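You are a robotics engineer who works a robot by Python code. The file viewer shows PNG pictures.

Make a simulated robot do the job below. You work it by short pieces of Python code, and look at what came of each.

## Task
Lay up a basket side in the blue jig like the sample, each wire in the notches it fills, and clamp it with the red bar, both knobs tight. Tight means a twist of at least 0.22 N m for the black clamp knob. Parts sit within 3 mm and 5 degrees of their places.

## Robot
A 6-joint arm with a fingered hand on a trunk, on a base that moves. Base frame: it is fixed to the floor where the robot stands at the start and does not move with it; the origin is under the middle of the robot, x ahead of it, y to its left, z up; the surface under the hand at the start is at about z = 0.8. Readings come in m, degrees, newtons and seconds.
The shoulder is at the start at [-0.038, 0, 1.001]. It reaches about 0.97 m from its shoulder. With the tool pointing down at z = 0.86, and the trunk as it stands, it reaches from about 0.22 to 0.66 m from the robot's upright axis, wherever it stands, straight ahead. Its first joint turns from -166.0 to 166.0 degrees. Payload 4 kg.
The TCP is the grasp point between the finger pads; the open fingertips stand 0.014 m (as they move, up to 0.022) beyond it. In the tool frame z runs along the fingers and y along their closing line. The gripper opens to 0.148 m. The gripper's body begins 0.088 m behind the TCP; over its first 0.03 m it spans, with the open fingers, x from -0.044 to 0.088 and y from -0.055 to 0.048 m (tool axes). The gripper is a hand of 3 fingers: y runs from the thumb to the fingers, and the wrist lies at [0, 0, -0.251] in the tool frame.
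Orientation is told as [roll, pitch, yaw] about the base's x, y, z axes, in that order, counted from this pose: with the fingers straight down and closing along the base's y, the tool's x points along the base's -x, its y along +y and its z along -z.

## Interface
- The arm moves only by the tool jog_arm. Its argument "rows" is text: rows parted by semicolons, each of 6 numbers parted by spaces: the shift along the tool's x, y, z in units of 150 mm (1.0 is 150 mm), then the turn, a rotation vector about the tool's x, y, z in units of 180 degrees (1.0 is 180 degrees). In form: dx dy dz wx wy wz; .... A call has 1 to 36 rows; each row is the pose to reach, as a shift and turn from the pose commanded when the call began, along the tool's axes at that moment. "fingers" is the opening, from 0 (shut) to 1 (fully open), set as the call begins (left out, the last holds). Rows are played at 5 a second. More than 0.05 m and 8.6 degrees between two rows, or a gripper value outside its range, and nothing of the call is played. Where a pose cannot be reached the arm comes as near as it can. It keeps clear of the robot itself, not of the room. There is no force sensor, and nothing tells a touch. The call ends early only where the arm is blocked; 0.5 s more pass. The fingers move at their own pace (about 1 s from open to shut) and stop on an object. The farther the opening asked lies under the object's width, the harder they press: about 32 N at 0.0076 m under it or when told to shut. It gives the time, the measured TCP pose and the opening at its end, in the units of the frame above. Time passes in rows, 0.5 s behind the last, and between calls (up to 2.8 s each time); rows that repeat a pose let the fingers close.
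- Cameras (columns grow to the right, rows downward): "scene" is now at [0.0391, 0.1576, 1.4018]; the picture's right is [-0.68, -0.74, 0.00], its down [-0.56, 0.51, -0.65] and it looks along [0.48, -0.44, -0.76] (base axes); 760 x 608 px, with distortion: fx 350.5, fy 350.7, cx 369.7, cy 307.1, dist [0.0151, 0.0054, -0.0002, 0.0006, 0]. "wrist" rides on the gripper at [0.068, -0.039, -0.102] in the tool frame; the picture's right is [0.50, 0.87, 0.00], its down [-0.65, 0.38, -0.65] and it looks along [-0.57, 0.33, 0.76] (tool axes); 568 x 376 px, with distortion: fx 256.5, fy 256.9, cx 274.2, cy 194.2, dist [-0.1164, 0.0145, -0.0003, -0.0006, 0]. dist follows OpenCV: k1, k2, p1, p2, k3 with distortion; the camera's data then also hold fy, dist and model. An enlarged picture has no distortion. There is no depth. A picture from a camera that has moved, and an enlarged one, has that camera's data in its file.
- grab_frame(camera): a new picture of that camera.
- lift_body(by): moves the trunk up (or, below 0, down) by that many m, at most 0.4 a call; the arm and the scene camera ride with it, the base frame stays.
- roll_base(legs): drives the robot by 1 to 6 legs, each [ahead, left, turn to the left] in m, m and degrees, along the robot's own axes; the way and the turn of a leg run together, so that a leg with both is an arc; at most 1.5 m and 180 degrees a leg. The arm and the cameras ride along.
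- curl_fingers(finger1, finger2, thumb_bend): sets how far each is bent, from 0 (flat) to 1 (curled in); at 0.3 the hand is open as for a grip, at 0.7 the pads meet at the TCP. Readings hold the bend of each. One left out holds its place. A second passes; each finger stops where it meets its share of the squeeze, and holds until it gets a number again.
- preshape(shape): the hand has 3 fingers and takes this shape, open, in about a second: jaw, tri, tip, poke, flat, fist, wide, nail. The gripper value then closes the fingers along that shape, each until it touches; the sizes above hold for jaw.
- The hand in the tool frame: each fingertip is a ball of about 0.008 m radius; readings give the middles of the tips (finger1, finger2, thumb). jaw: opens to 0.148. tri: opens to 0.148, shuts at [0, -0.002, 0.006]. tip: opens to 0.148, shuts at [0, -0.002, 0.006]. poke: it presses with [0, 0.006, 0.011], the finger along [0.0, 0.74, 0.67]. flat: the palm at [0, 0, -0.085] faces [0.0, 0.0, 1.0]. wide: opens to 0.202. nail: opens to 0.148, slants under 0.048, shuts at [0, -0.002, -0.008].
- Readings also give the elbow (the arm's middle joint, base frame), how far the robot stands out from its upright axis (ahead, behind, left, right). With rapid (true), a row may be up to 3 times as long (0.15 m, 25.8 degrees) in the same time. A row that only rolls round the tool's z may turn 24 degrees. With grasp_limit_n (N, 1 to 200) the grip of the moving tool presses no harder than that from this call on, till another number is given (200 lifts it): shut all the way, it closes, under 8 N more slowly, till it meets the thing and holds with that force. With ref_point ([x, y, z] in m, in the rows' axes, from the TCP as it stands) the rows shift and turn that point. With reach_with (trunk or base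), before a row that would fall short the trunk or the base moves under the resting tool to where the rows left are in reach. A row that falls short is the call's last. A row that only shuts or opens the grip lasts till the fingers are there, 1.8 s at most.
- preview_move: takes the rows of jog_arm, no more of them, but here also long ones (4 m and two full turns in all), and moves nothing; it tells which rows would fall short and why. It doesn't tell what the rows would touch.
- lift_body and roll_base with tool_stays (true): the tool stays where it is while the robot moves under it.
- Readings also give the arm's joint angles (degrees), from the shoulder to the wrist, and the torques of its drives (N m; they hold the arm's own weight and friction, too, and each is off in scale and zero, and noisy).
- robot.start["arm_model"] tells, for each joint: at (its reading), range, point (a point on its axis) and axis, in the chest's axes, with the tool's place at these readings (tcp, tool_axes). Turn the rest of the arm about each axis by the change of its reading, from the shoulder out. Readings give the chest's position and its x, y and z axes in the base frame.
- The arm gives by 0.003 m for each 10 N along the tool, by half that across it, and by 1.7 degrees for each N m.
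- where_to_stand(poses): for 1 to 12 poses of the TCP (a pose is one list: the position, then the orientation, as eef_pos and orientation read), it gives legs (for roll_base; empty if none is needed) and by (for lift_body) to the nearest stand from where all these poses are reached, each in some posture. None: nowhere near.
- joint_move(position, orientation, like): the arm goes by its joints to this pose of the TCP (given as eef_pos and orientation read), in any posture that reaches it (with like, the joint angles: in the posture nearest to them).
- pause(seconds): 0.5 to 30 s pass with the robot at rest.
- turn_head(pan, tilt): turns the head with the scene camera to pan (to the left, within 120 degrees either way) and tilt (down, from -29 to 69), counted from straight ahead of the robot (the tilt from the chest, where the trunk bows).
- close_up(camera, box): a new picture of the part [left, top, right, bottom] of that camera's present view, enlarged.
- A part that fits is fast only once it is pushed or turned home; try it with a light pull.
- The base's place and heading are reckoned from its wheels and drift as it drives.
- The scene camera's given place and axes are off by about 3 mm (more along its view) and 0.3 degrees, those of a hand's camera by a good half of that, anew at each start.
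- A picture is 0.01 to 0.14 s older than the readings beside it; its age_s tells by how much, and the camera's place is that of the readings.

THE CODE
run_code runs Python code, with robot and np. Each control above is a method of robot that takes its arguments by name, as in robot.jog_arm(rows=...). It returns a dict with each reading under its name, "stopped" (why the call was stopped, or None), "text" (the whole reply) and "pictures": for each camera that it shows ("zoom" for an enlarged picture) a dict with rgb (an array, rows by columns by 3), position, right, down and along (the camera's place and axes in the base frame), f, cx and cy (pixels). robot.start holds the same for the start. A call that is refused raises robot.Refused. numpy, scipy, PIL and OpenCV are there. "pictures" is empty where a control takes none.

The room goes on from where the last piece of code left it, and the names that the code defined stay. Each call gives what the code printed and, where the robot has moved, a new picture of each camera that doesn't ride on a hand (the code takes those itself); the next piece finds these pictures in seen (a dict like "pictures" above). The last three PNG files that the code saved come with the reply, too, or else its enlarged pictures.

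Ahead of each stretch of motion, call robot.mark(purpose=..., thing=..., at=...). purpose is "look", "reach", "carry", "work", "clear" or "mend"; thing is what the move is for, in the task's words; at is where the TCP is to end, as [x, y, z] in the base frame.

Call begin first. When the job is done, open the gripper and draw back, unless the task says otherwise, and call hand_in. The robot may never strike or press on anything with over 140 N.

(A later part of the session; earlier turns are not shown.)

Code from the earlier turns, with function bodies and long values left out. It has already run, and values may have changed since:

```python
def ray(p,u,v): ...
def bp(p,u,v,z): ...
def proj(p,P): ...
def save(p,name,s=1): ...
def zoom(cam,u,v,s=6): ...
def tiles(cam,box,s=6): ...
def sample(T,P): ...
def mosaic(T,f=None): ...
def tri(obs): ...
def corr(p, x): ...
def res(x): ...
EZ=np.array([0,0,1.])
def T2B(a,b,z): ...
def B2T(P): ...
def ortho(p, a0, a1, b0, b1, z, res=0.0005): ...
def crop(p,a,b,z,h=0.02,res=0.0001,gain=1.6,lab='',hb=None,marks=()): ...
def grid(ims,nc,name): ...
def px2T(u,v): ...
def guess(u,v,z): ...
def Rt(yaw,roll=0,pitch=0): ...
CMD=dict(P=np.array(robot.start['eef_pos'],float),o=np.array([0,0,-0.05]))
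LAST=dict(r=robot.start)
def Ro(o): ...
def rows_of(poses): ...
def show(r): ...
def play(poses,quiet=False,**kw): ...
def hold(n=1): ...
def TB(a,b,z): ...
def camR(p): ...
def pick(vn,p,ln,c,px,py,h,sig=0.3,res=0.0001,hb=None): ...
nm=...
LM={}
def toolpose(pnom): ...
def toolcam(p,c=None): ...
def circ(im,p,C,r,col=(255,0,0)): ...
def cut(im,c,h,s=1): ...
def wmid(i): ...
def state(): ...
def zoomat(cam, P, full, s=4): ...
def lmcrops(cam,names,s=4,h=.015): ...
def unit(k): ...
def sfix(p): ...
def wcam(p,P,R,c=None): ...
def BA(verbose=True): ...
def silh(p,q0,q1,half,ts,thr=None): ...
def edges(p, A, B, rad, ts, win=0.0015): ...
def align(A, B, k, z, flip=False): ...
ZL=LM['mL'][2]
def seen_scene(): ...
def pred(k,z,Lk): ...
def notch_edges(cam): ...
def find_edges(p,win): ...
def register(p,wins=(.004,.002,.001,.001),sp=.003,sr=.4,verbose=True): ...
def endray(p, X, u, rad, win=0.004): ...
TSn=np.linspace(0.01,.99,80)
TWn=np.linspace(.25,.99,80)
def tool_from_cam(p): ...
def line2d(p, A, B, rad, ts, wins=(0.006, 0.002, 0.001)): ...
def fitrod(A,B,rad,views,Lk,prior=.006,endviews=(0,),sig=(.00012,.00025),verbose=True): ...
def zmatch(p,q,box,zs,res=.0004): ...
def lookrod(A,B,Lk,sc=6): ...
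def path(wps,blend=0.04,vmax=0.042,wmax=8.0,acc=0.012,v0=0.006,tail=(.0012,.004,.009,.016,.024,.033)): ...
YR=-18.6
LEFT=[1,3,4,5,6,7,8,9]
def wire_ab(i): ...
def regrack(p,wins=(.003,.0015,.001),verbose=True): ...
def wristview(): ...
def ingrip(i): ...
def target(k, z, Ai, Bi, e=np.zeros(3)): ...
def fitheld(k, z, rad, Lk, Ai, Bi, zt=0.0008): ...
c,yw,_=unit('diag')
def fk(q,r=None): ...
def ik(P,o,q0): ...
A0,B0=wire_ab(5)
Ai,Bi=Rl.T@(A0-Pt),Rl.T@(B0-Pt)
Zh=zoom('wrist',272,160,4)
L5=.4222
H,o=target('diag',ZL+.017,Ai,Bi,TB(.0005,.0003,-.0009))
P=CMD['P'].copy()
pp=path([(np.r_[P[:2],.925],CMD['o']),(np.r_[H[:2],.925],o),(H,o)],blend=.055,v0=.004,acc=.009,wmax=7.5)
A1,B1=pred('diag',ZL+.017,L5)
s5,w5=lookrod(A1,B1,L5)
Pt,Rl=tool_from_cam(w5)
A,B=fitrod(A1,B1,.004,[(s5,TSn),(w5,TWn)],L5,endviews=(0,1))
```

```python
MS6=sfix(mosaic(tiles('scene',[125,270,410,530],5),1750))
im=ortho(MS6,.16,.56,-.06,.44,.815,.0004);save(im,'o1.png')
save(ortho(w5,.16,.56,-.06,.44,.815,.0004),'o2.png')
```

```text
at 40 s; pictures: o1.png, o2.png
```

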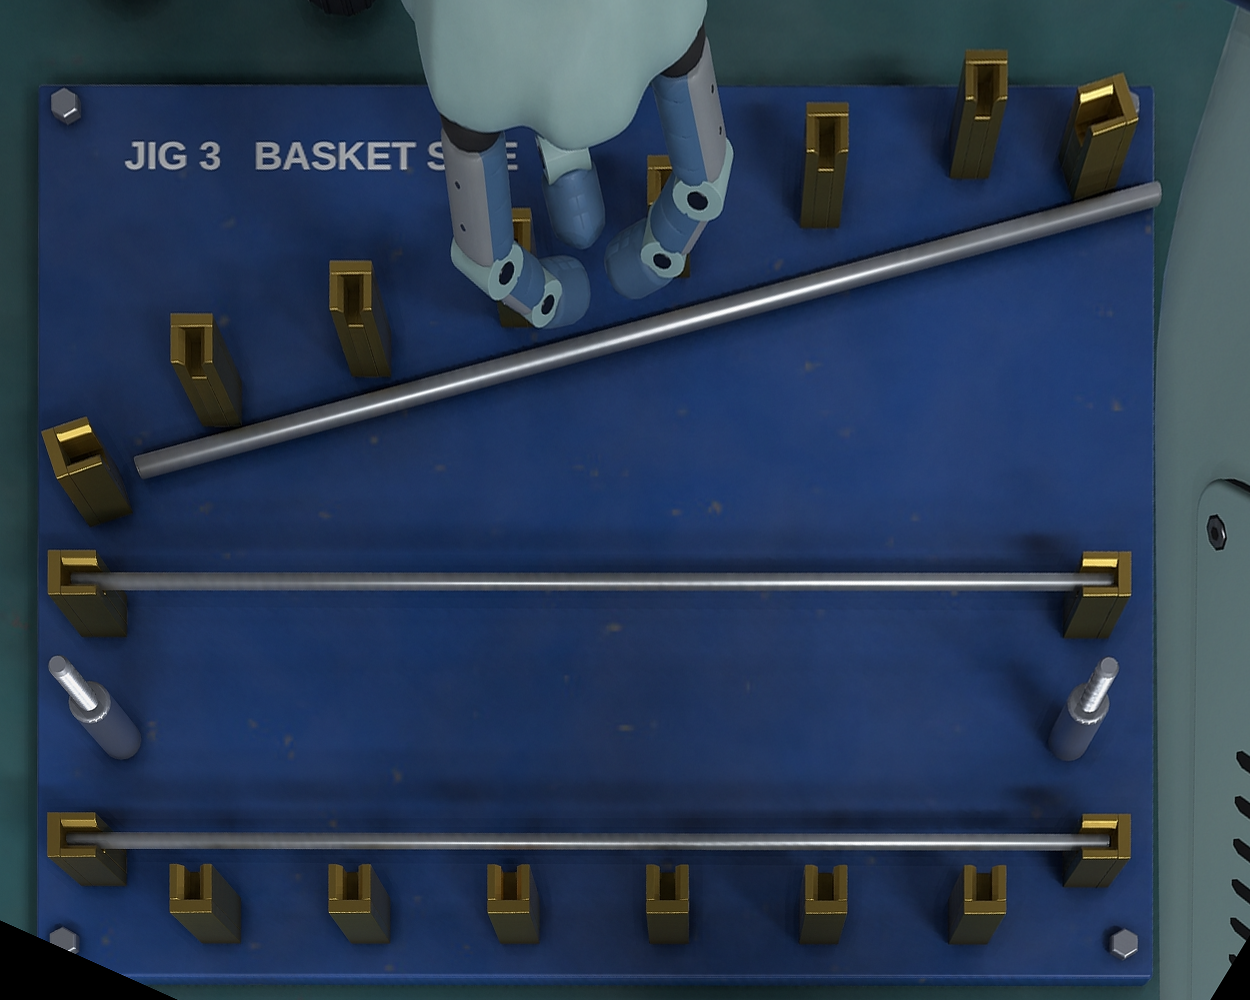

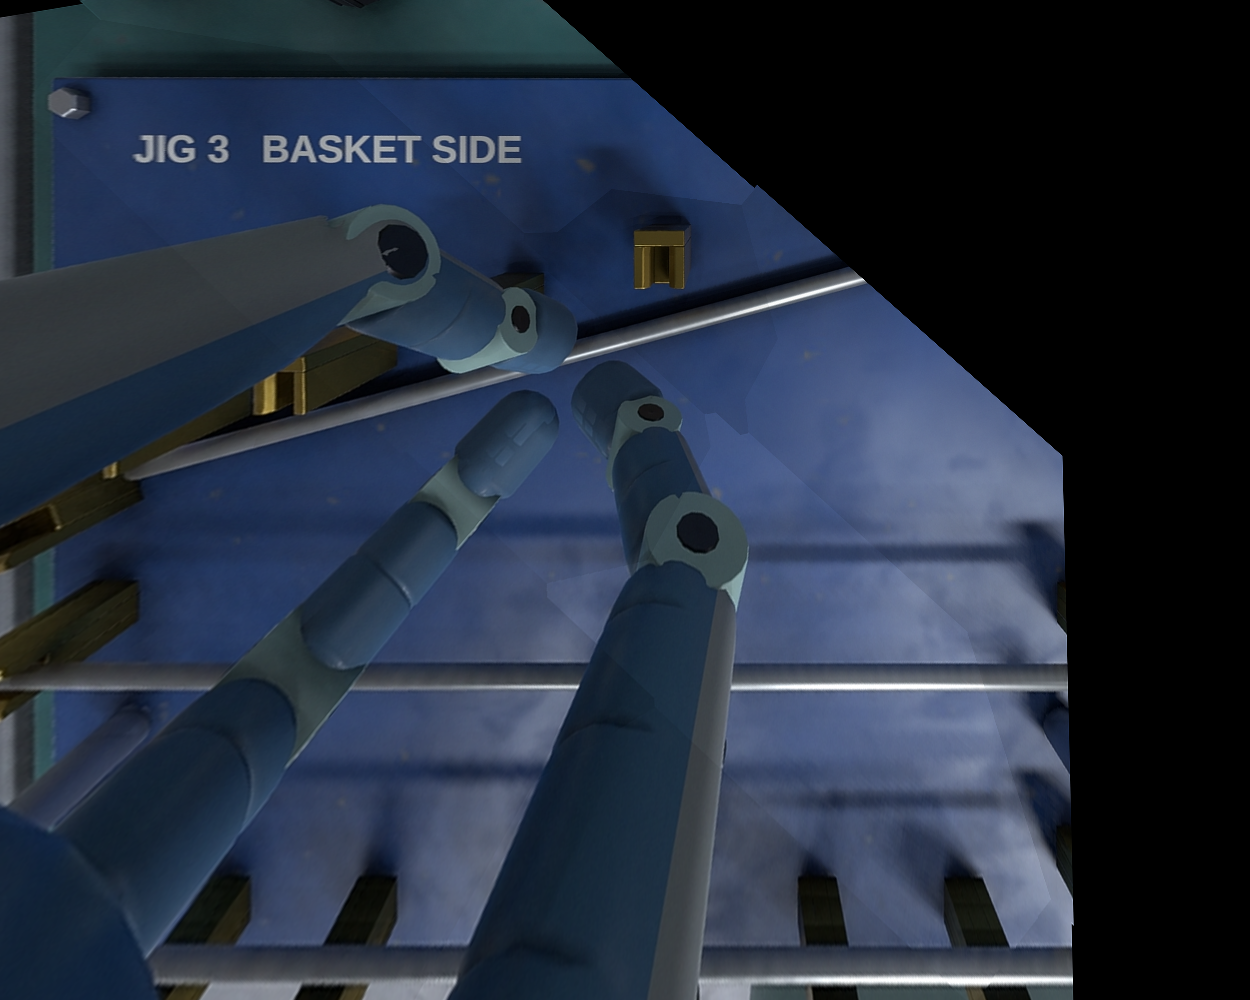

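```python
A,B=fitrod(TB(.4825,-.023,.815),TB(.373,.3835,.815),.004,[(MS6,TSn),(w5,TSn)],L5,endviews=(0,1));print(B2T(A),B2T(B),B2T((A+B)/2),np.degrees(np.arctan2(*(B-A)[[1,0]])))
AF,BF=A.copy(),B.copy();ywF=np.degrees(np.arctan2(*(B-A)[[1,0]]))
uF=(B-A)/np.linalg.norm(B-A);uF[2]=0;nF=np.cross(uF,EZ);CF=(A+B)/2
for n in ('cf2','cf3'):
    for da in(-.0138,.005):
        for db in(-.008,.008):
            X=TB(LM[n][0]+da,LM[n][1]+db,0)-CF;print(n,np.round([X@uF*1e3,X@nF*1e3],1))
H=CF+uF*.012-nF*.005;H[2]=.885
robot.mark(purpose='mend',thing='thick long rod',at=list(np.r_[H[:2],.82]))
play(path([(H,[0,0,ywF])]))
r=robot.preshape(shape='nail');LAST['r']=r;show(r)
```

```text
lines [(133, 157, [0.01, 0.99], np.float64(0.23)), (78, 85, [0.3, 0.99], np.float64(0.18))] ends [(0, 0), (1, 0), (1, 1)] res [-0.   1.   0.  -1.2  0.1 -1.2  2.1  0.1] sdz [0.4 0.3]
  ends-target mm (a,b,z): [0.1 0.1 0.4] [-0.1  1.4  0.1]
[ 0.4826 -0.0229  0.8154] [0.3729 0.3849 0.8151] [0.4277 0.181  0.8152] 86.55630046357096
cf2 [40.6 15.4]
cf2 [56.  19.5]
cf2 [35.7 33.5]
cf2 [51.1 37.7]
cf3 [-22.7  19. ]
cf3 [-7.2 23.1]
cf3 [-27.6  37.1]
cf3 [-12.1  41.3]
t 41.1 T [0.4193 0.192  0.884 ] err mm [-0.5  0.7 -1. ] ori [0.1, -0.1, 86.7] open 0.0109 stop None
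  q [-6.1, 15.6, 0.0, 101.2, -1.5, 52.1, -169.9] tau [0.29, -17.55, -0.11, -6.01, 0.01, 0.13, 0.08] tips [[0.0101, 0.0073, 0.0065], [-0.0122, 0.007, 0.0056], [0.0007, -0.0134, 0.0062]] chest [-0.0671, -0.0003, 1.0068]
t 42.0 T [0.4194 0.192  0.8838] err mm [-0.4  0.7 -1.2] ori [0.2, -0.1, 86.7] open 0.136 stop None
  q [-6.1, 15.6, 0.0, 101.1, -1.5, 52.2, -169.8] tau [-0.37, -18.05, -0.56, -5.86, -0.04, 0.0, 0.05] tips [[0.069, 0.0398, 0.0066], [-0.0685, 0.04, 0.0056], [-0.0001, -0.0778, 0.0066]] chest [-0.067, -0.0003, 1.0068]
at 42 s; pictures: scene
```

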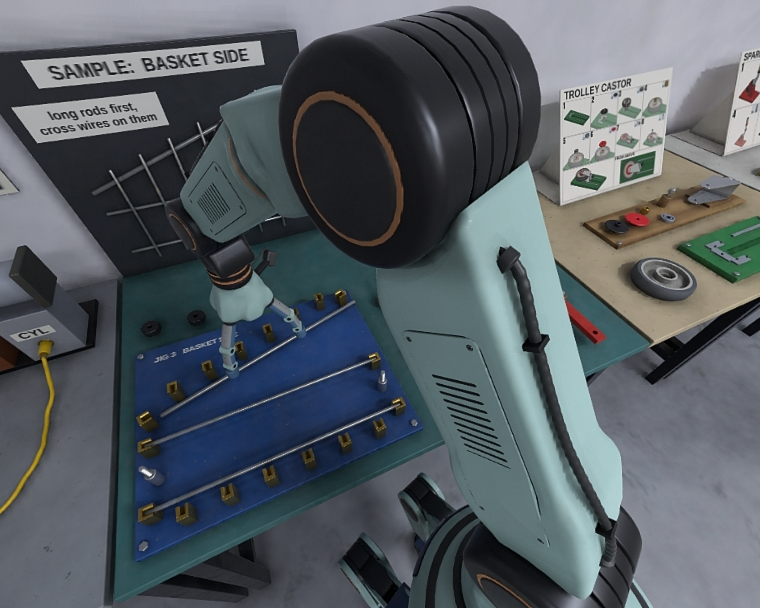

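```python
H=CF+uF*.008-nF*.005;H[2]=.858
P=CMD['P'].copy();o=CMD['o'].copy()
pp=[(P+(H-P)*t,o) for t in (.02,.08,.2,.45,.7,.88,.97,1)]
r=play(pp,fingers=.028/.148,grasp_limit_n=5)
w5=register(wristview());Pt,Rl=tool_from_cam(w5);print(B2T(Pt-CMD['P'])*1e3)
tp=np.array(r['fingertips'])
Zs=sfix(zoom('scene',245,345));im=Zs['rgb'].copy();[circ(im,Zs,Pt+Rl@t,.008) for t in tp];save(im,'zs.png',1.5)
im=w5['rgb'].copy();[circ(im,w5,Pt+Rl@t,.008) for t in tp];save(im,'w.png',.9)
```

```text
t 46.2 T [0.4206 0.1887 0.8571] err mm [-0.3  1.3 -0.9] ori [0.2, -0.1, 86.7] open 0.0292 stop None
  q [-5.4, 17.9, 0.0, 102.4, -1.3, 48.7, -170.5] tau [-0.13, -18.39, -0.36, -6.02, 0.02, 0.05, -0.02] tips [[0.0191, 0.0112, -0.0079], [-0.0193, 0.0112, -0.0081], [0.0002, -0.0223, -0.008]] chest [-0.067, -0.0003, 1.0068]
reg n 70 inl 63 notches 11 d mm [ 1.52  0.42 -0.72] deg [-0.21  0.19 -0.02] med 0.35
[ 0.8486  0.8722 -0.8096]
at 46 s; pictures: scene, zs.png, w.png
```

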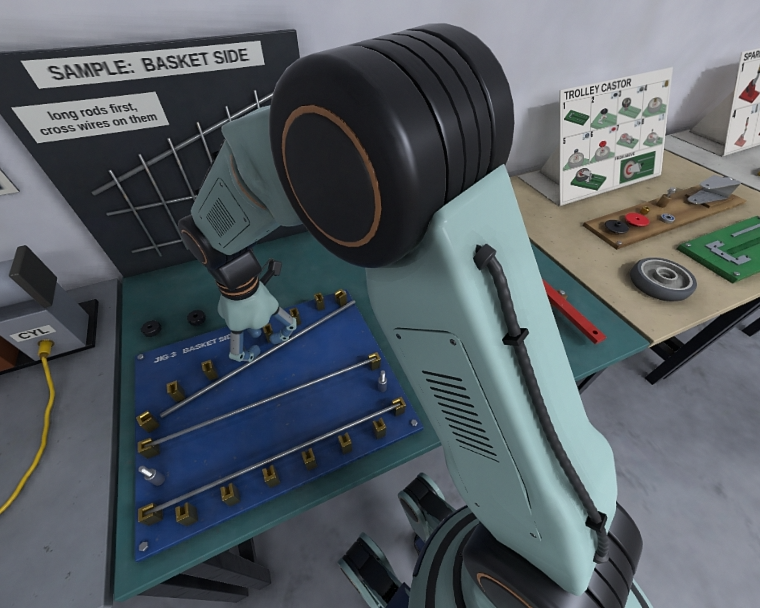

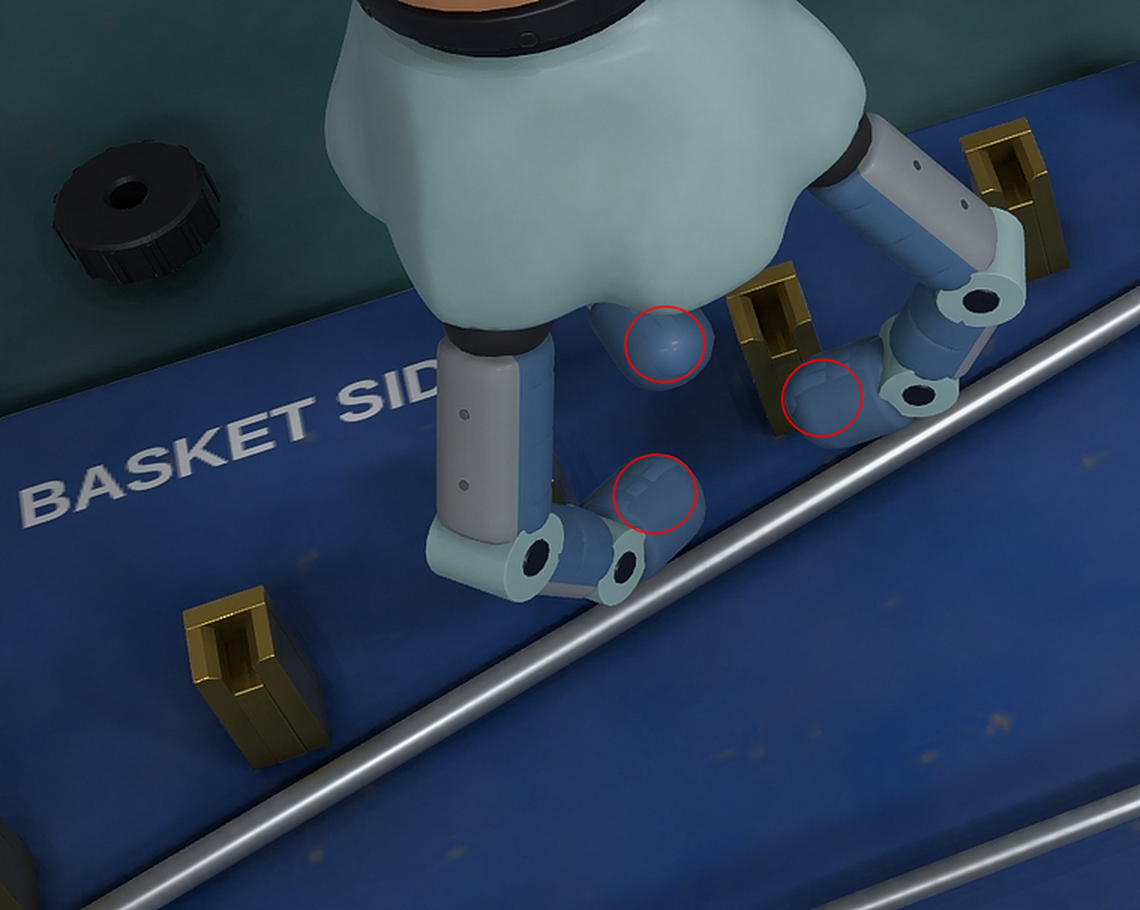

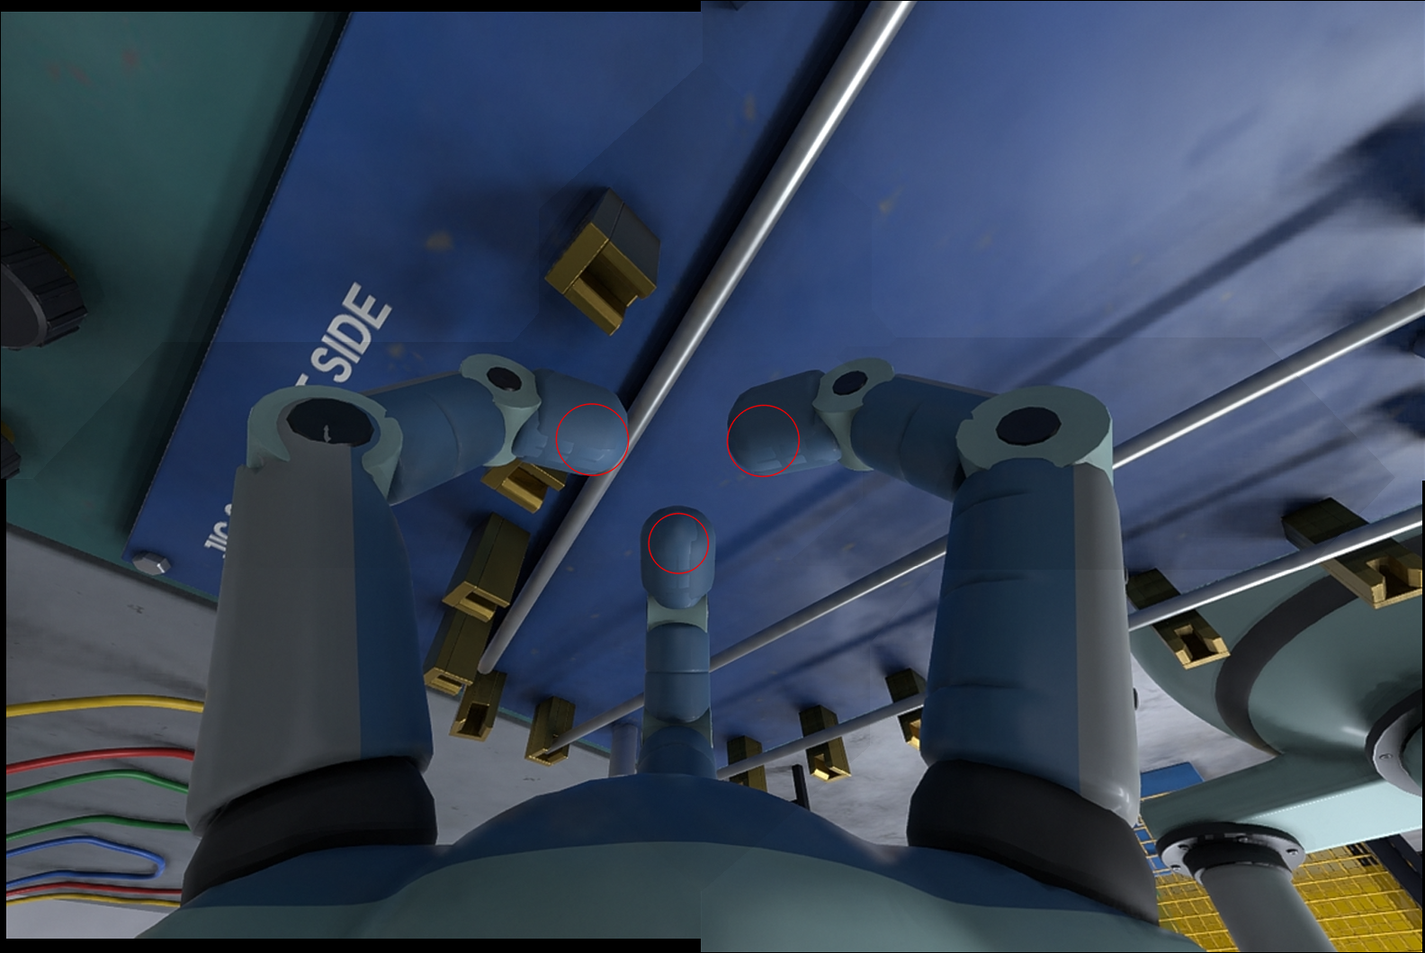

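```python
H=CF+uF*.0052-nF*.005;H1=np.r_[H[:2],.850];H2=np.r_[H[:2],.8115]
r=play(path([(H1,CMD['o']),(H2,CMD['o'])],blend=.005,vmax=.012,tail=(.001,.002,.004,.007)))
w5=register(wristview());Pt,Rl=tool_from_cam(w5);print(B2T(Pt-CMD['P'])*1e3,'rod mid in tool',Rl.T@(CF-Pt)*1e3)
tp=np.array(r['fingertips']);print('tip z over plate',[(Pt+Rl@t)[2]-.811 for t in tp])
Zs=sfix(zoom('scene',255,360));im=Zs['rgb'].copy();[circ(im,Zs,Pt+Rl@t,.008) for t in tp];save(im,'zs.png',1.5)
im=w5['rgb'].copy();[circ(im,w5,Pt+Rl@t,.008) for t in tp];save(im,'w.png',.9)
```

```text
t 48.3 T [0.422  0.186  0.8121] err mm [0.4 1.3 0.6] ori [0.2, -0.1, 86.7] open 0.0292 stop None
  q [-5.0, 22.2, 0.0, 104.0, -1.4, 42.7, -170.8] tau [-0.51, -19.46, -0.64, -5.41, -0.11, 0.12, 0.1] tips [[0.0191, 0.0112, -0.0079], [-0.0193, 0.0112, -0.0081], [0.0002, -0.0223, -0.008]] chest [-0.067, -0.0003, 1.0068]
reg n 38 inl 36 notches 7 d mm [1.87 0.19 0.01] deg [-0.11  0.16 -0.05] med 0.56
[ 1.3832  0.5749 -0.2173] rod mid in tool [ 5.4012 -3.4927 -3.9714]
tip z over plate [np.float64(0.008193058969166334), np.float64(0.008423664750690452), np.float64(0.008231421457446264)]
at 48 s; pictures: scene, zs.png, w.png
```

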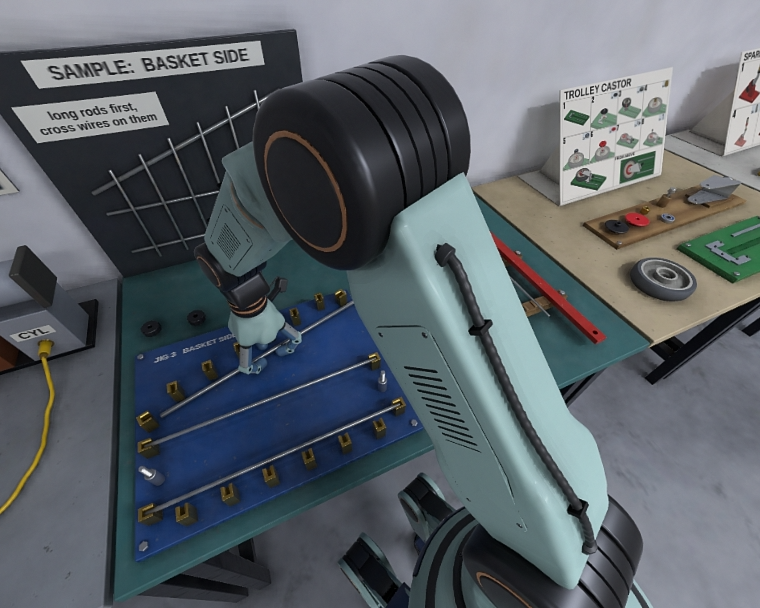

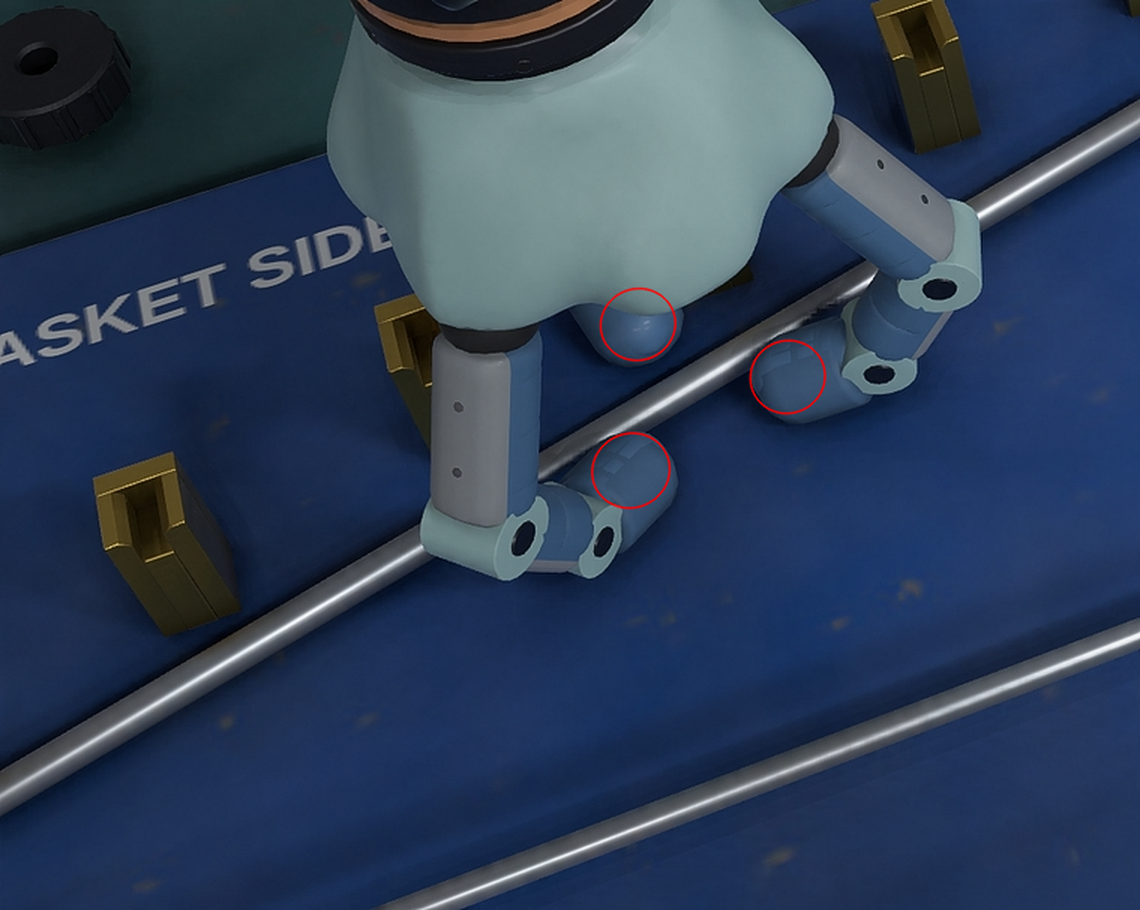

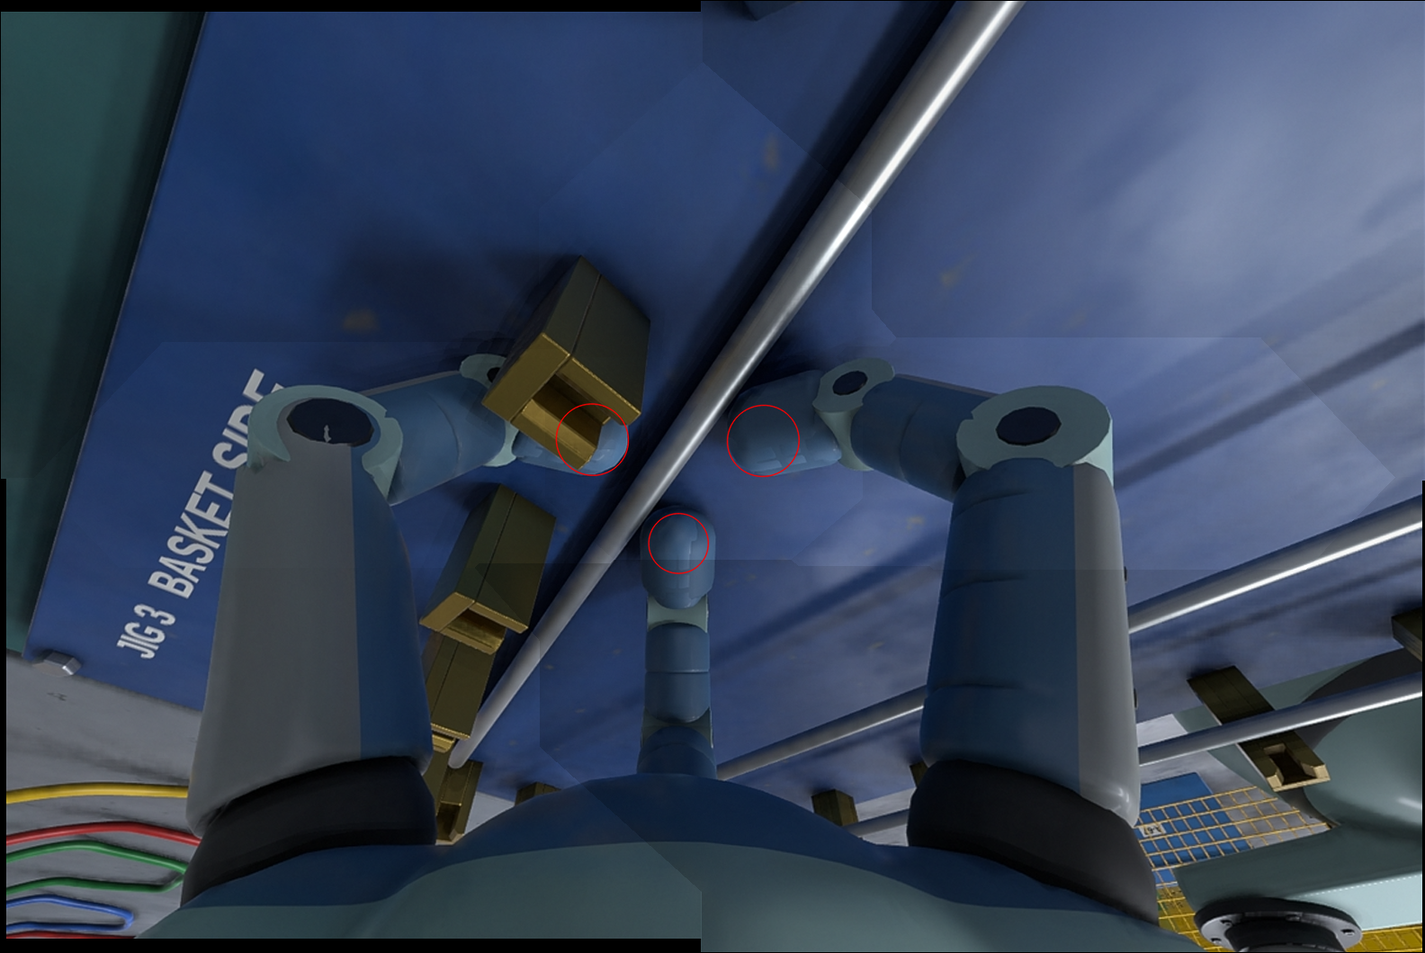

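```python
P=CMD['P'].copy();o=CMD['o'].copy()
r=play([(P-[0,0,.002],o),(P-[0,0,.0035],o)])
w5=register(wristview());Pt,Rl=tool_from_cam(w5);print(B2T(Pt-CMD['P'])*1e3,'rod mid in tool',Rl.T@(CF-Pt)*1e3)
tp=np.array(r['fingertips']);print('tip z over plate',[(Pt+Rl@t)[2]-.811 for t in tp])
im=w5['rgb'].copy();[circ(im,w5,Pt+Rl@t,.008) for t in tp];save(im[250:750,400:1200],'w.png',1.3)
```

```text
t 48.9 T [0.4232 0.186  0.8102] err mm [1.6 1.3 2.2] ori [0.0, -0.2, 86.7] open 0.0293 stop None
  q [-5.0, 22.3, 0.0, 104.1, -1.4, 42.4, -170.8] tau [-0.3, -15.15, -0.22, -4.03, -0.08, -0.11, 0.03] tips [[0.0189, 0.0115, -0.0084], [-0.019, 0.0111, -0.0092], [-0.0005, -0.0223, -0.0089]] chest [-0.0674, -0.0003, 1.0069]
reg n 40 inl 37 notches 7 d mm [1.68 0.62 2.8 ] deg [-0.07  0.05 -0.14] med 0.37
[1.4141 1.1398 2.5285] rod mid in tool [ 5.9339 -3.3249 -4.722 ]
tip z over plate [np.float64(0.007896507878123238), np.float64(0.00875646342128511), np.float64(0.008433286818999686)]
at 49 s; pictures: scene, w.png
```

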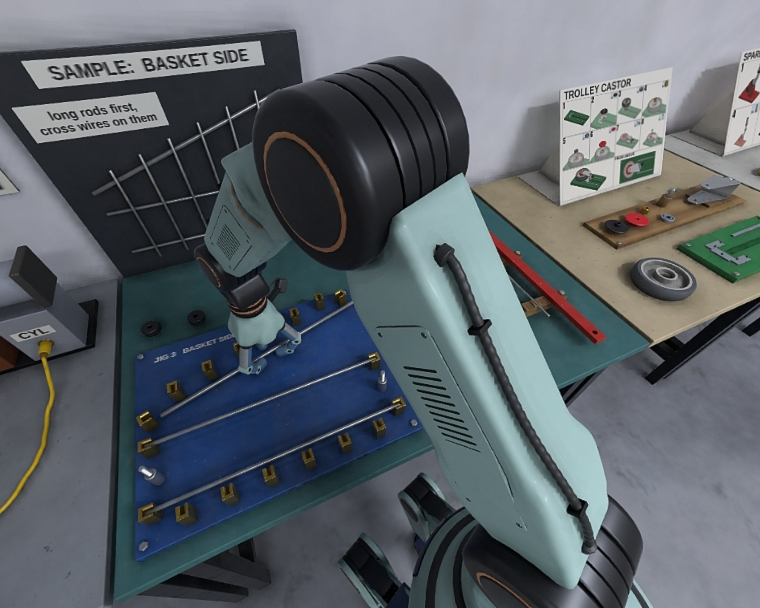

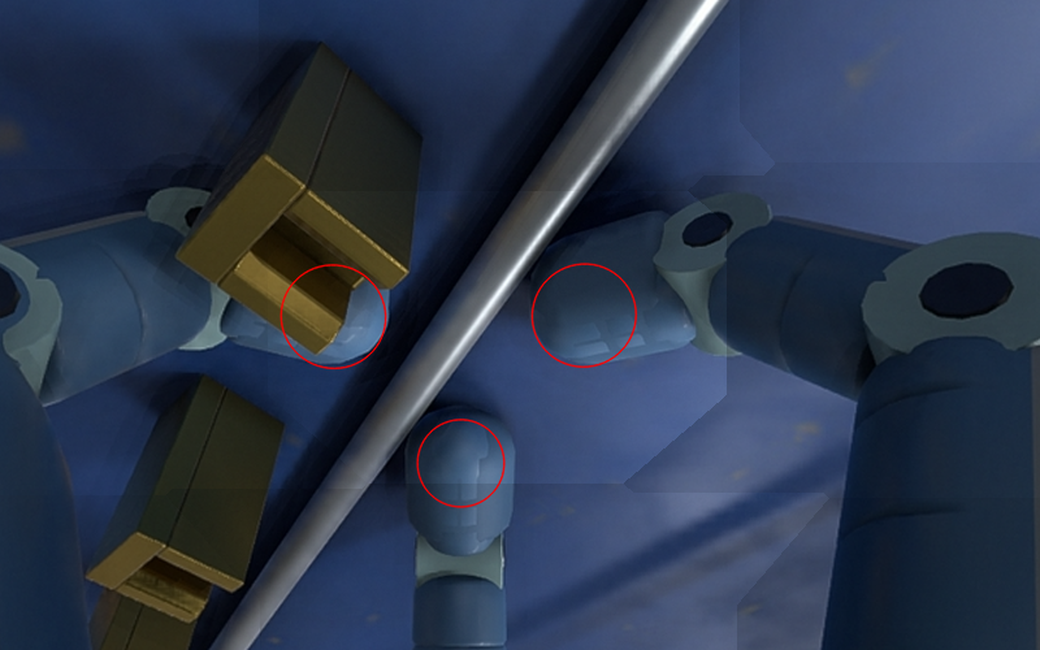

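```python
P=CMD['P']+[0,0,.0017];o=CMD['o'].copy()
r=play([(P,o)]*3,fingers=0,grasp_limit_n=6)
def nailview(A,B):
    w=register(wristview());Pt,Rl=tool_from_cam(w);tp=np.array(LAST['r']['fingertips']);print('true-cmd',B2T(Pt-CMD['P'])*1e3,'tip z over plate',np.round([(Pt+Rl@t)[2]-.811 for t in tp],4))
    full=sfix(seen_scene());s=sfix(mosaic([zoom('scene',*proj(full,A+(B-A)*t)[0],6) for t in (.05,.5,.95)],2100))
    A,B=fitrod(A,B,.004,[(s,TSn),(w,TSn)],L5,endviews=(0,1));print(B2T(A),B2T(B),'in tool',np.round(Rl.T@(A-Pt)*1e3,1),np.round(Rl.T@(B-Pt)*1e3,1),np.round(Rl.T@((A+B)/2-Pt)*1e3,1))
    im=w['rgb'].copy();[circ(im,w,Pt+Rl@t,.008) for t in tp];save(im[250:750,400:1200],'w.png',1.3)
    im=s['rgb'].copy();[circ(im,s,Pt+Rl@t,.008) for t in tp];save(cut(im,proj(s,Pt)[0],200,2.2),'zs.png')
    return A,B,Pt,Rl,s,w
A,B,Pt,Rl,s5,w5=nailview(AF,BF)
```

```text
t 50.0 T [0.4235 0.1857 0.8105] err mm [1.9 0.9 0.8] ori [0.1, -0.1, 86.7] open 0.01 stop None
  q [-5.0, 22.3, 0.0, 104.0, -1.4, 42.5, -170.8] tau [-0.07, -17.11, -0.32, -4.25, -0.06, 0.2, 0.02] tips [[0.0095, 0.007, -0.0072], [-0.0095, 0.0062, -0.0073], [0.0004, -0.0128, -0.0081]] chest [-0.0672, -0.0003, 1.0068]
reg n 42 inl 39 notches 8 d mm [1.9  0.36 1.2 ] deg [-0.11  0.09 -0.13] med 0.44
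true-cmd [1.5312 0.87   0.9775] tip z over plate [0.0069 0.007  0.0078]
lines [(95, 123, [0.01, 0.99], np.float64(0.24)), (71, 94, [0.3, 0.83], np.float64(0.16))] ends [(1, 0), (1, 1)] res [ 0.   0.1  0.  -0.1 -0.1  0.1  0. ] sdz [0.4 0.3]
  ends-target mm (a,b,z): [ 1.3  0.5 -0.1] [ 1.2  0.4 -0.1]
[ 0.4839 -0.0224  0.8153] [0.374  0.3853 0.815 ] in tool [216.6  -4.1  -5. ] [-205.6   -5.1   -4. ] [ 5.5 -4.6 -4.5]
at 50 s; pictures: scene, w.png, zs.png
```

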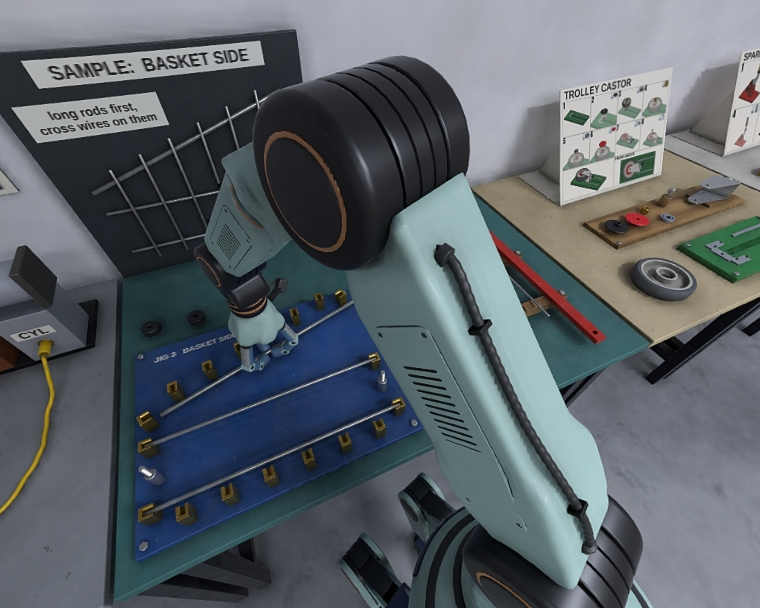

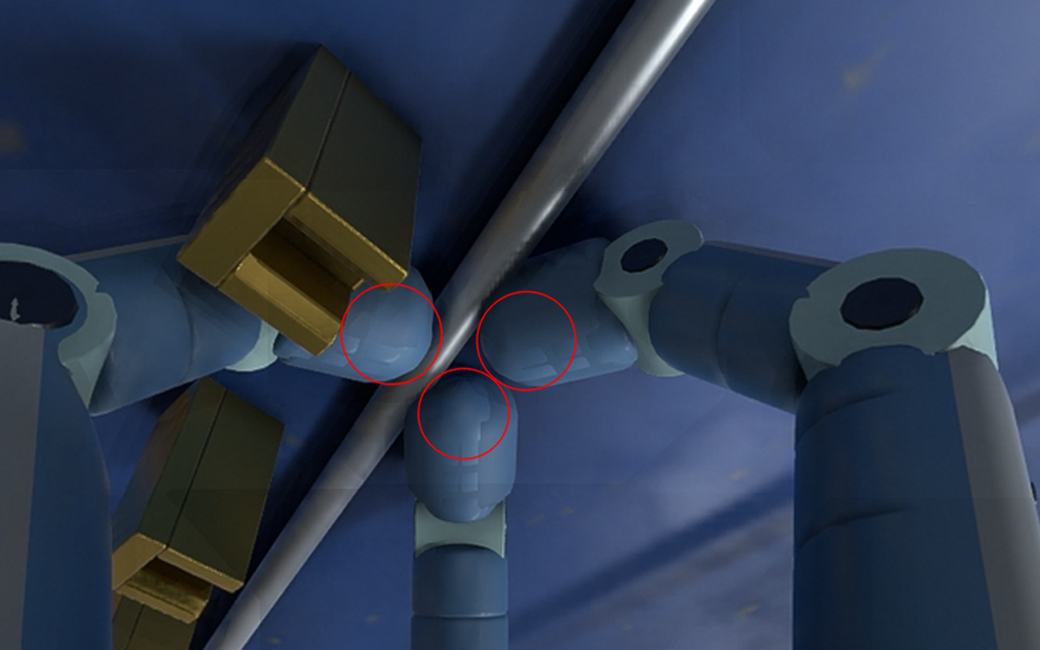

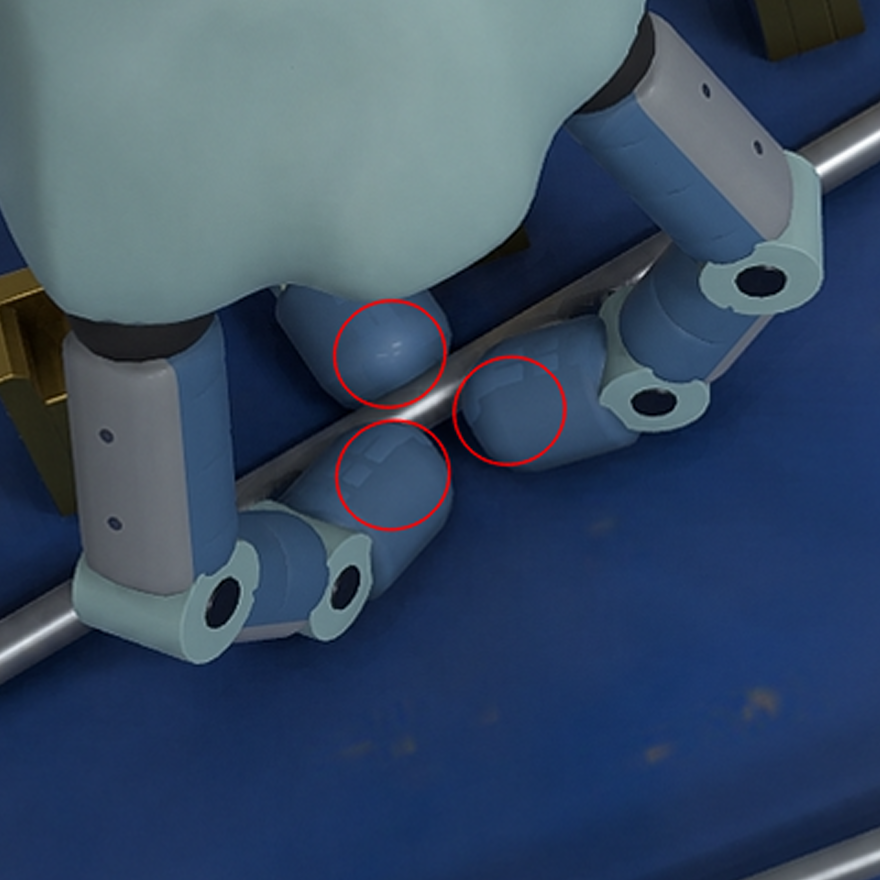

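```python
P=CMD['P'].copy();o=CMD['o'].copy()
r=play([(P+[0,0,z]-nF*s,o) for z,s in ((0,0),(.003,.001),(.007,.002),(.009,.003),(.0095,.003))])
A,B,Pt,Rl,s5,w5=nailview(A+[0,0,.004],B+[0,0,.004])
```

```text
t 51.4 T [0.4194 0.186  0.8193] err mm [0.7 2.  0.1] ori [0.2, -0.1, 86.7] open 0.0062 stop None
  q [-5.0, 21.1, 0.0, 104.5, -1.4, 43.3, -170.8] tau [0.04, -19.76, -0.25, -5.93, 0.02, 0.05, 0.01] tips [[0.0065, 0.0041, -0.0079], [-0.0067, 0.0039, -0.0087], [-0.0006, -0.0149, -0.0076]] chest [-0.067, -0.0003, 1.0068]
reg n 41 inl 36 notches 10 d mm [ 1.64  0.69 -1.32] deg [-0.07  0.16 -0.02] med 0.48
true-cmd [ 1.2056  1.026  -1.6026] tip z over plate [0.0145 0.0153 0.0142]
lines [(96, 124, [0.01, 0.99], np.float64(0.26)), (67, 90, [0.3, 0.94], np.float64(0.13))] ends [(0, 0), (1, 0)] res [-0.  0.  0. -0.  0. -0.  0.] sdz [0.4 0.3]
  ends-target mm (a,b,z): [-5.  -0.9 -3.8] [1.7 0.8 6. ]
[ 0.4789 -0.0233  0.8155] [0.3758 0.3861 0.825 ] in tool [216.4  -2.5   2.1] [-205.6  -10.1   -7.4] [ 5.4 -6.3 -2.7]
at 51 s; pictures: scene, w.png, zs.png
```

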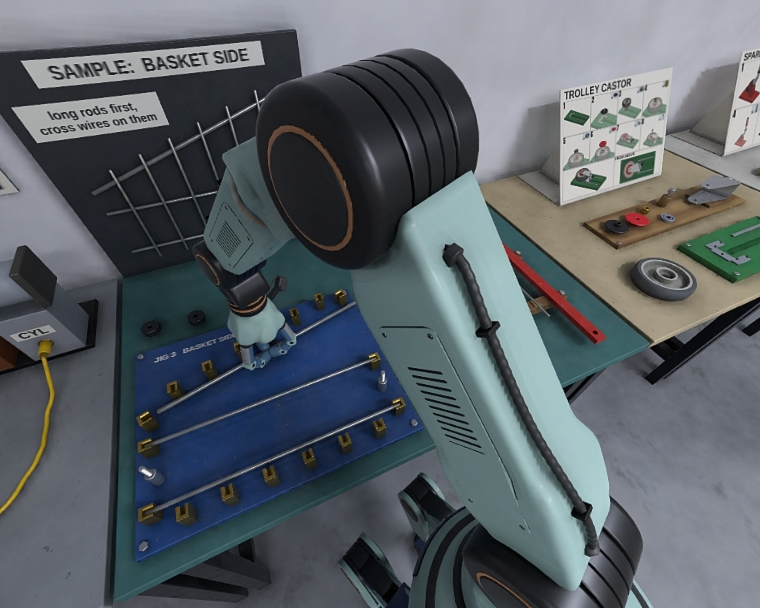

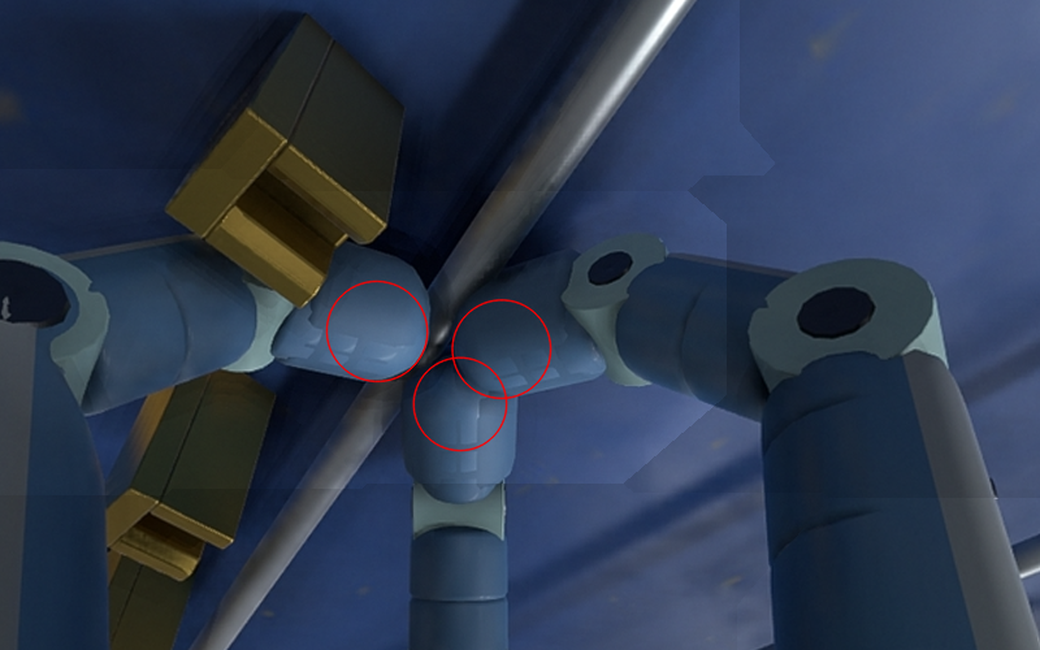

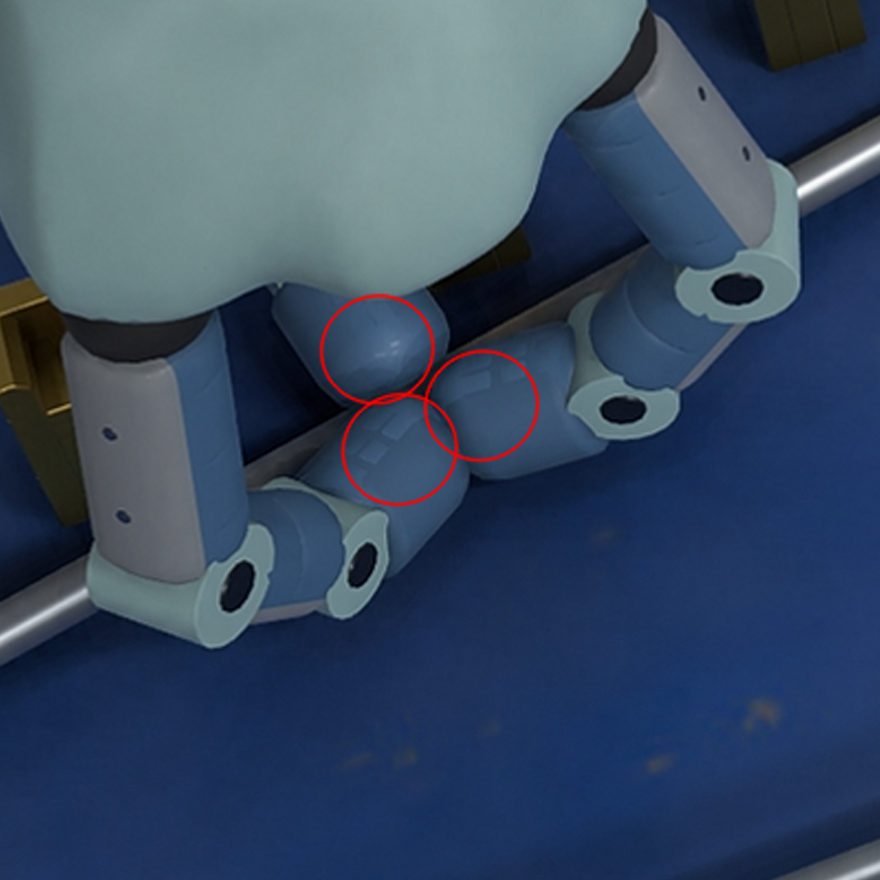

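```python
r=robot.pause(seconds=.7);LAST['r']=r;show(r)
A,B,Pt,Rl,s5,w5=nailview(A,B)
```

```text
t 52.1 T [0.4195 0.1859 0.8191] err mm [ 0.8  2.  -0.1] ori [0.2, -0.1, 86.7] open 0.0062 stop None
  q [-5.0, 21.2, 0.0, 104.5, -1.4, 43.3, -170.8] tau [-0.07, -19.68, -0.28, -5.66, -0.03, 0.03, 0.04] tips [[0.0065, 0.0041, -0.0079], [-0.0067, 0.0039, -0.0087], [-0.0006, -0.0149, -0.0076]] chest [-0.0669, -0.0003, 1.0068]
reg n 38 inl 33 notches 9 d mm [1.74 0.13 0.17] deg [ 0.01  0.06 -0.04] med 0.49
true-cmd [ 1.5534  0.5122 -0.2212] tip z over plate [0.0159 0.0167 0.0156]
lines [(94, 126, [0.01, 0.99], np.float64(0.24)), (73, 89, [0.3, 0.93], np.float64(0.17))] ends [(0, 0), (1, 0), (1, 1)] res [ 0.   1.9  0.  -2.3 -0.3 -1.   3.5 -0.3] sdz [0.4 0.2]
  ends-target mm (a,b,z): [-0.  -0.1  0.3] [ 0.4 -0.2  1.2]
[ 0.4789 -0.0234  0.8158] [0.3762 0.3859 0.8262] in tool [216.   -2.4   3.3] [-205.9  -10.1   -7.3] [ 5.  -6.2 -2. ]
at 52 s; pictures: scene, w.png, zs.png
```

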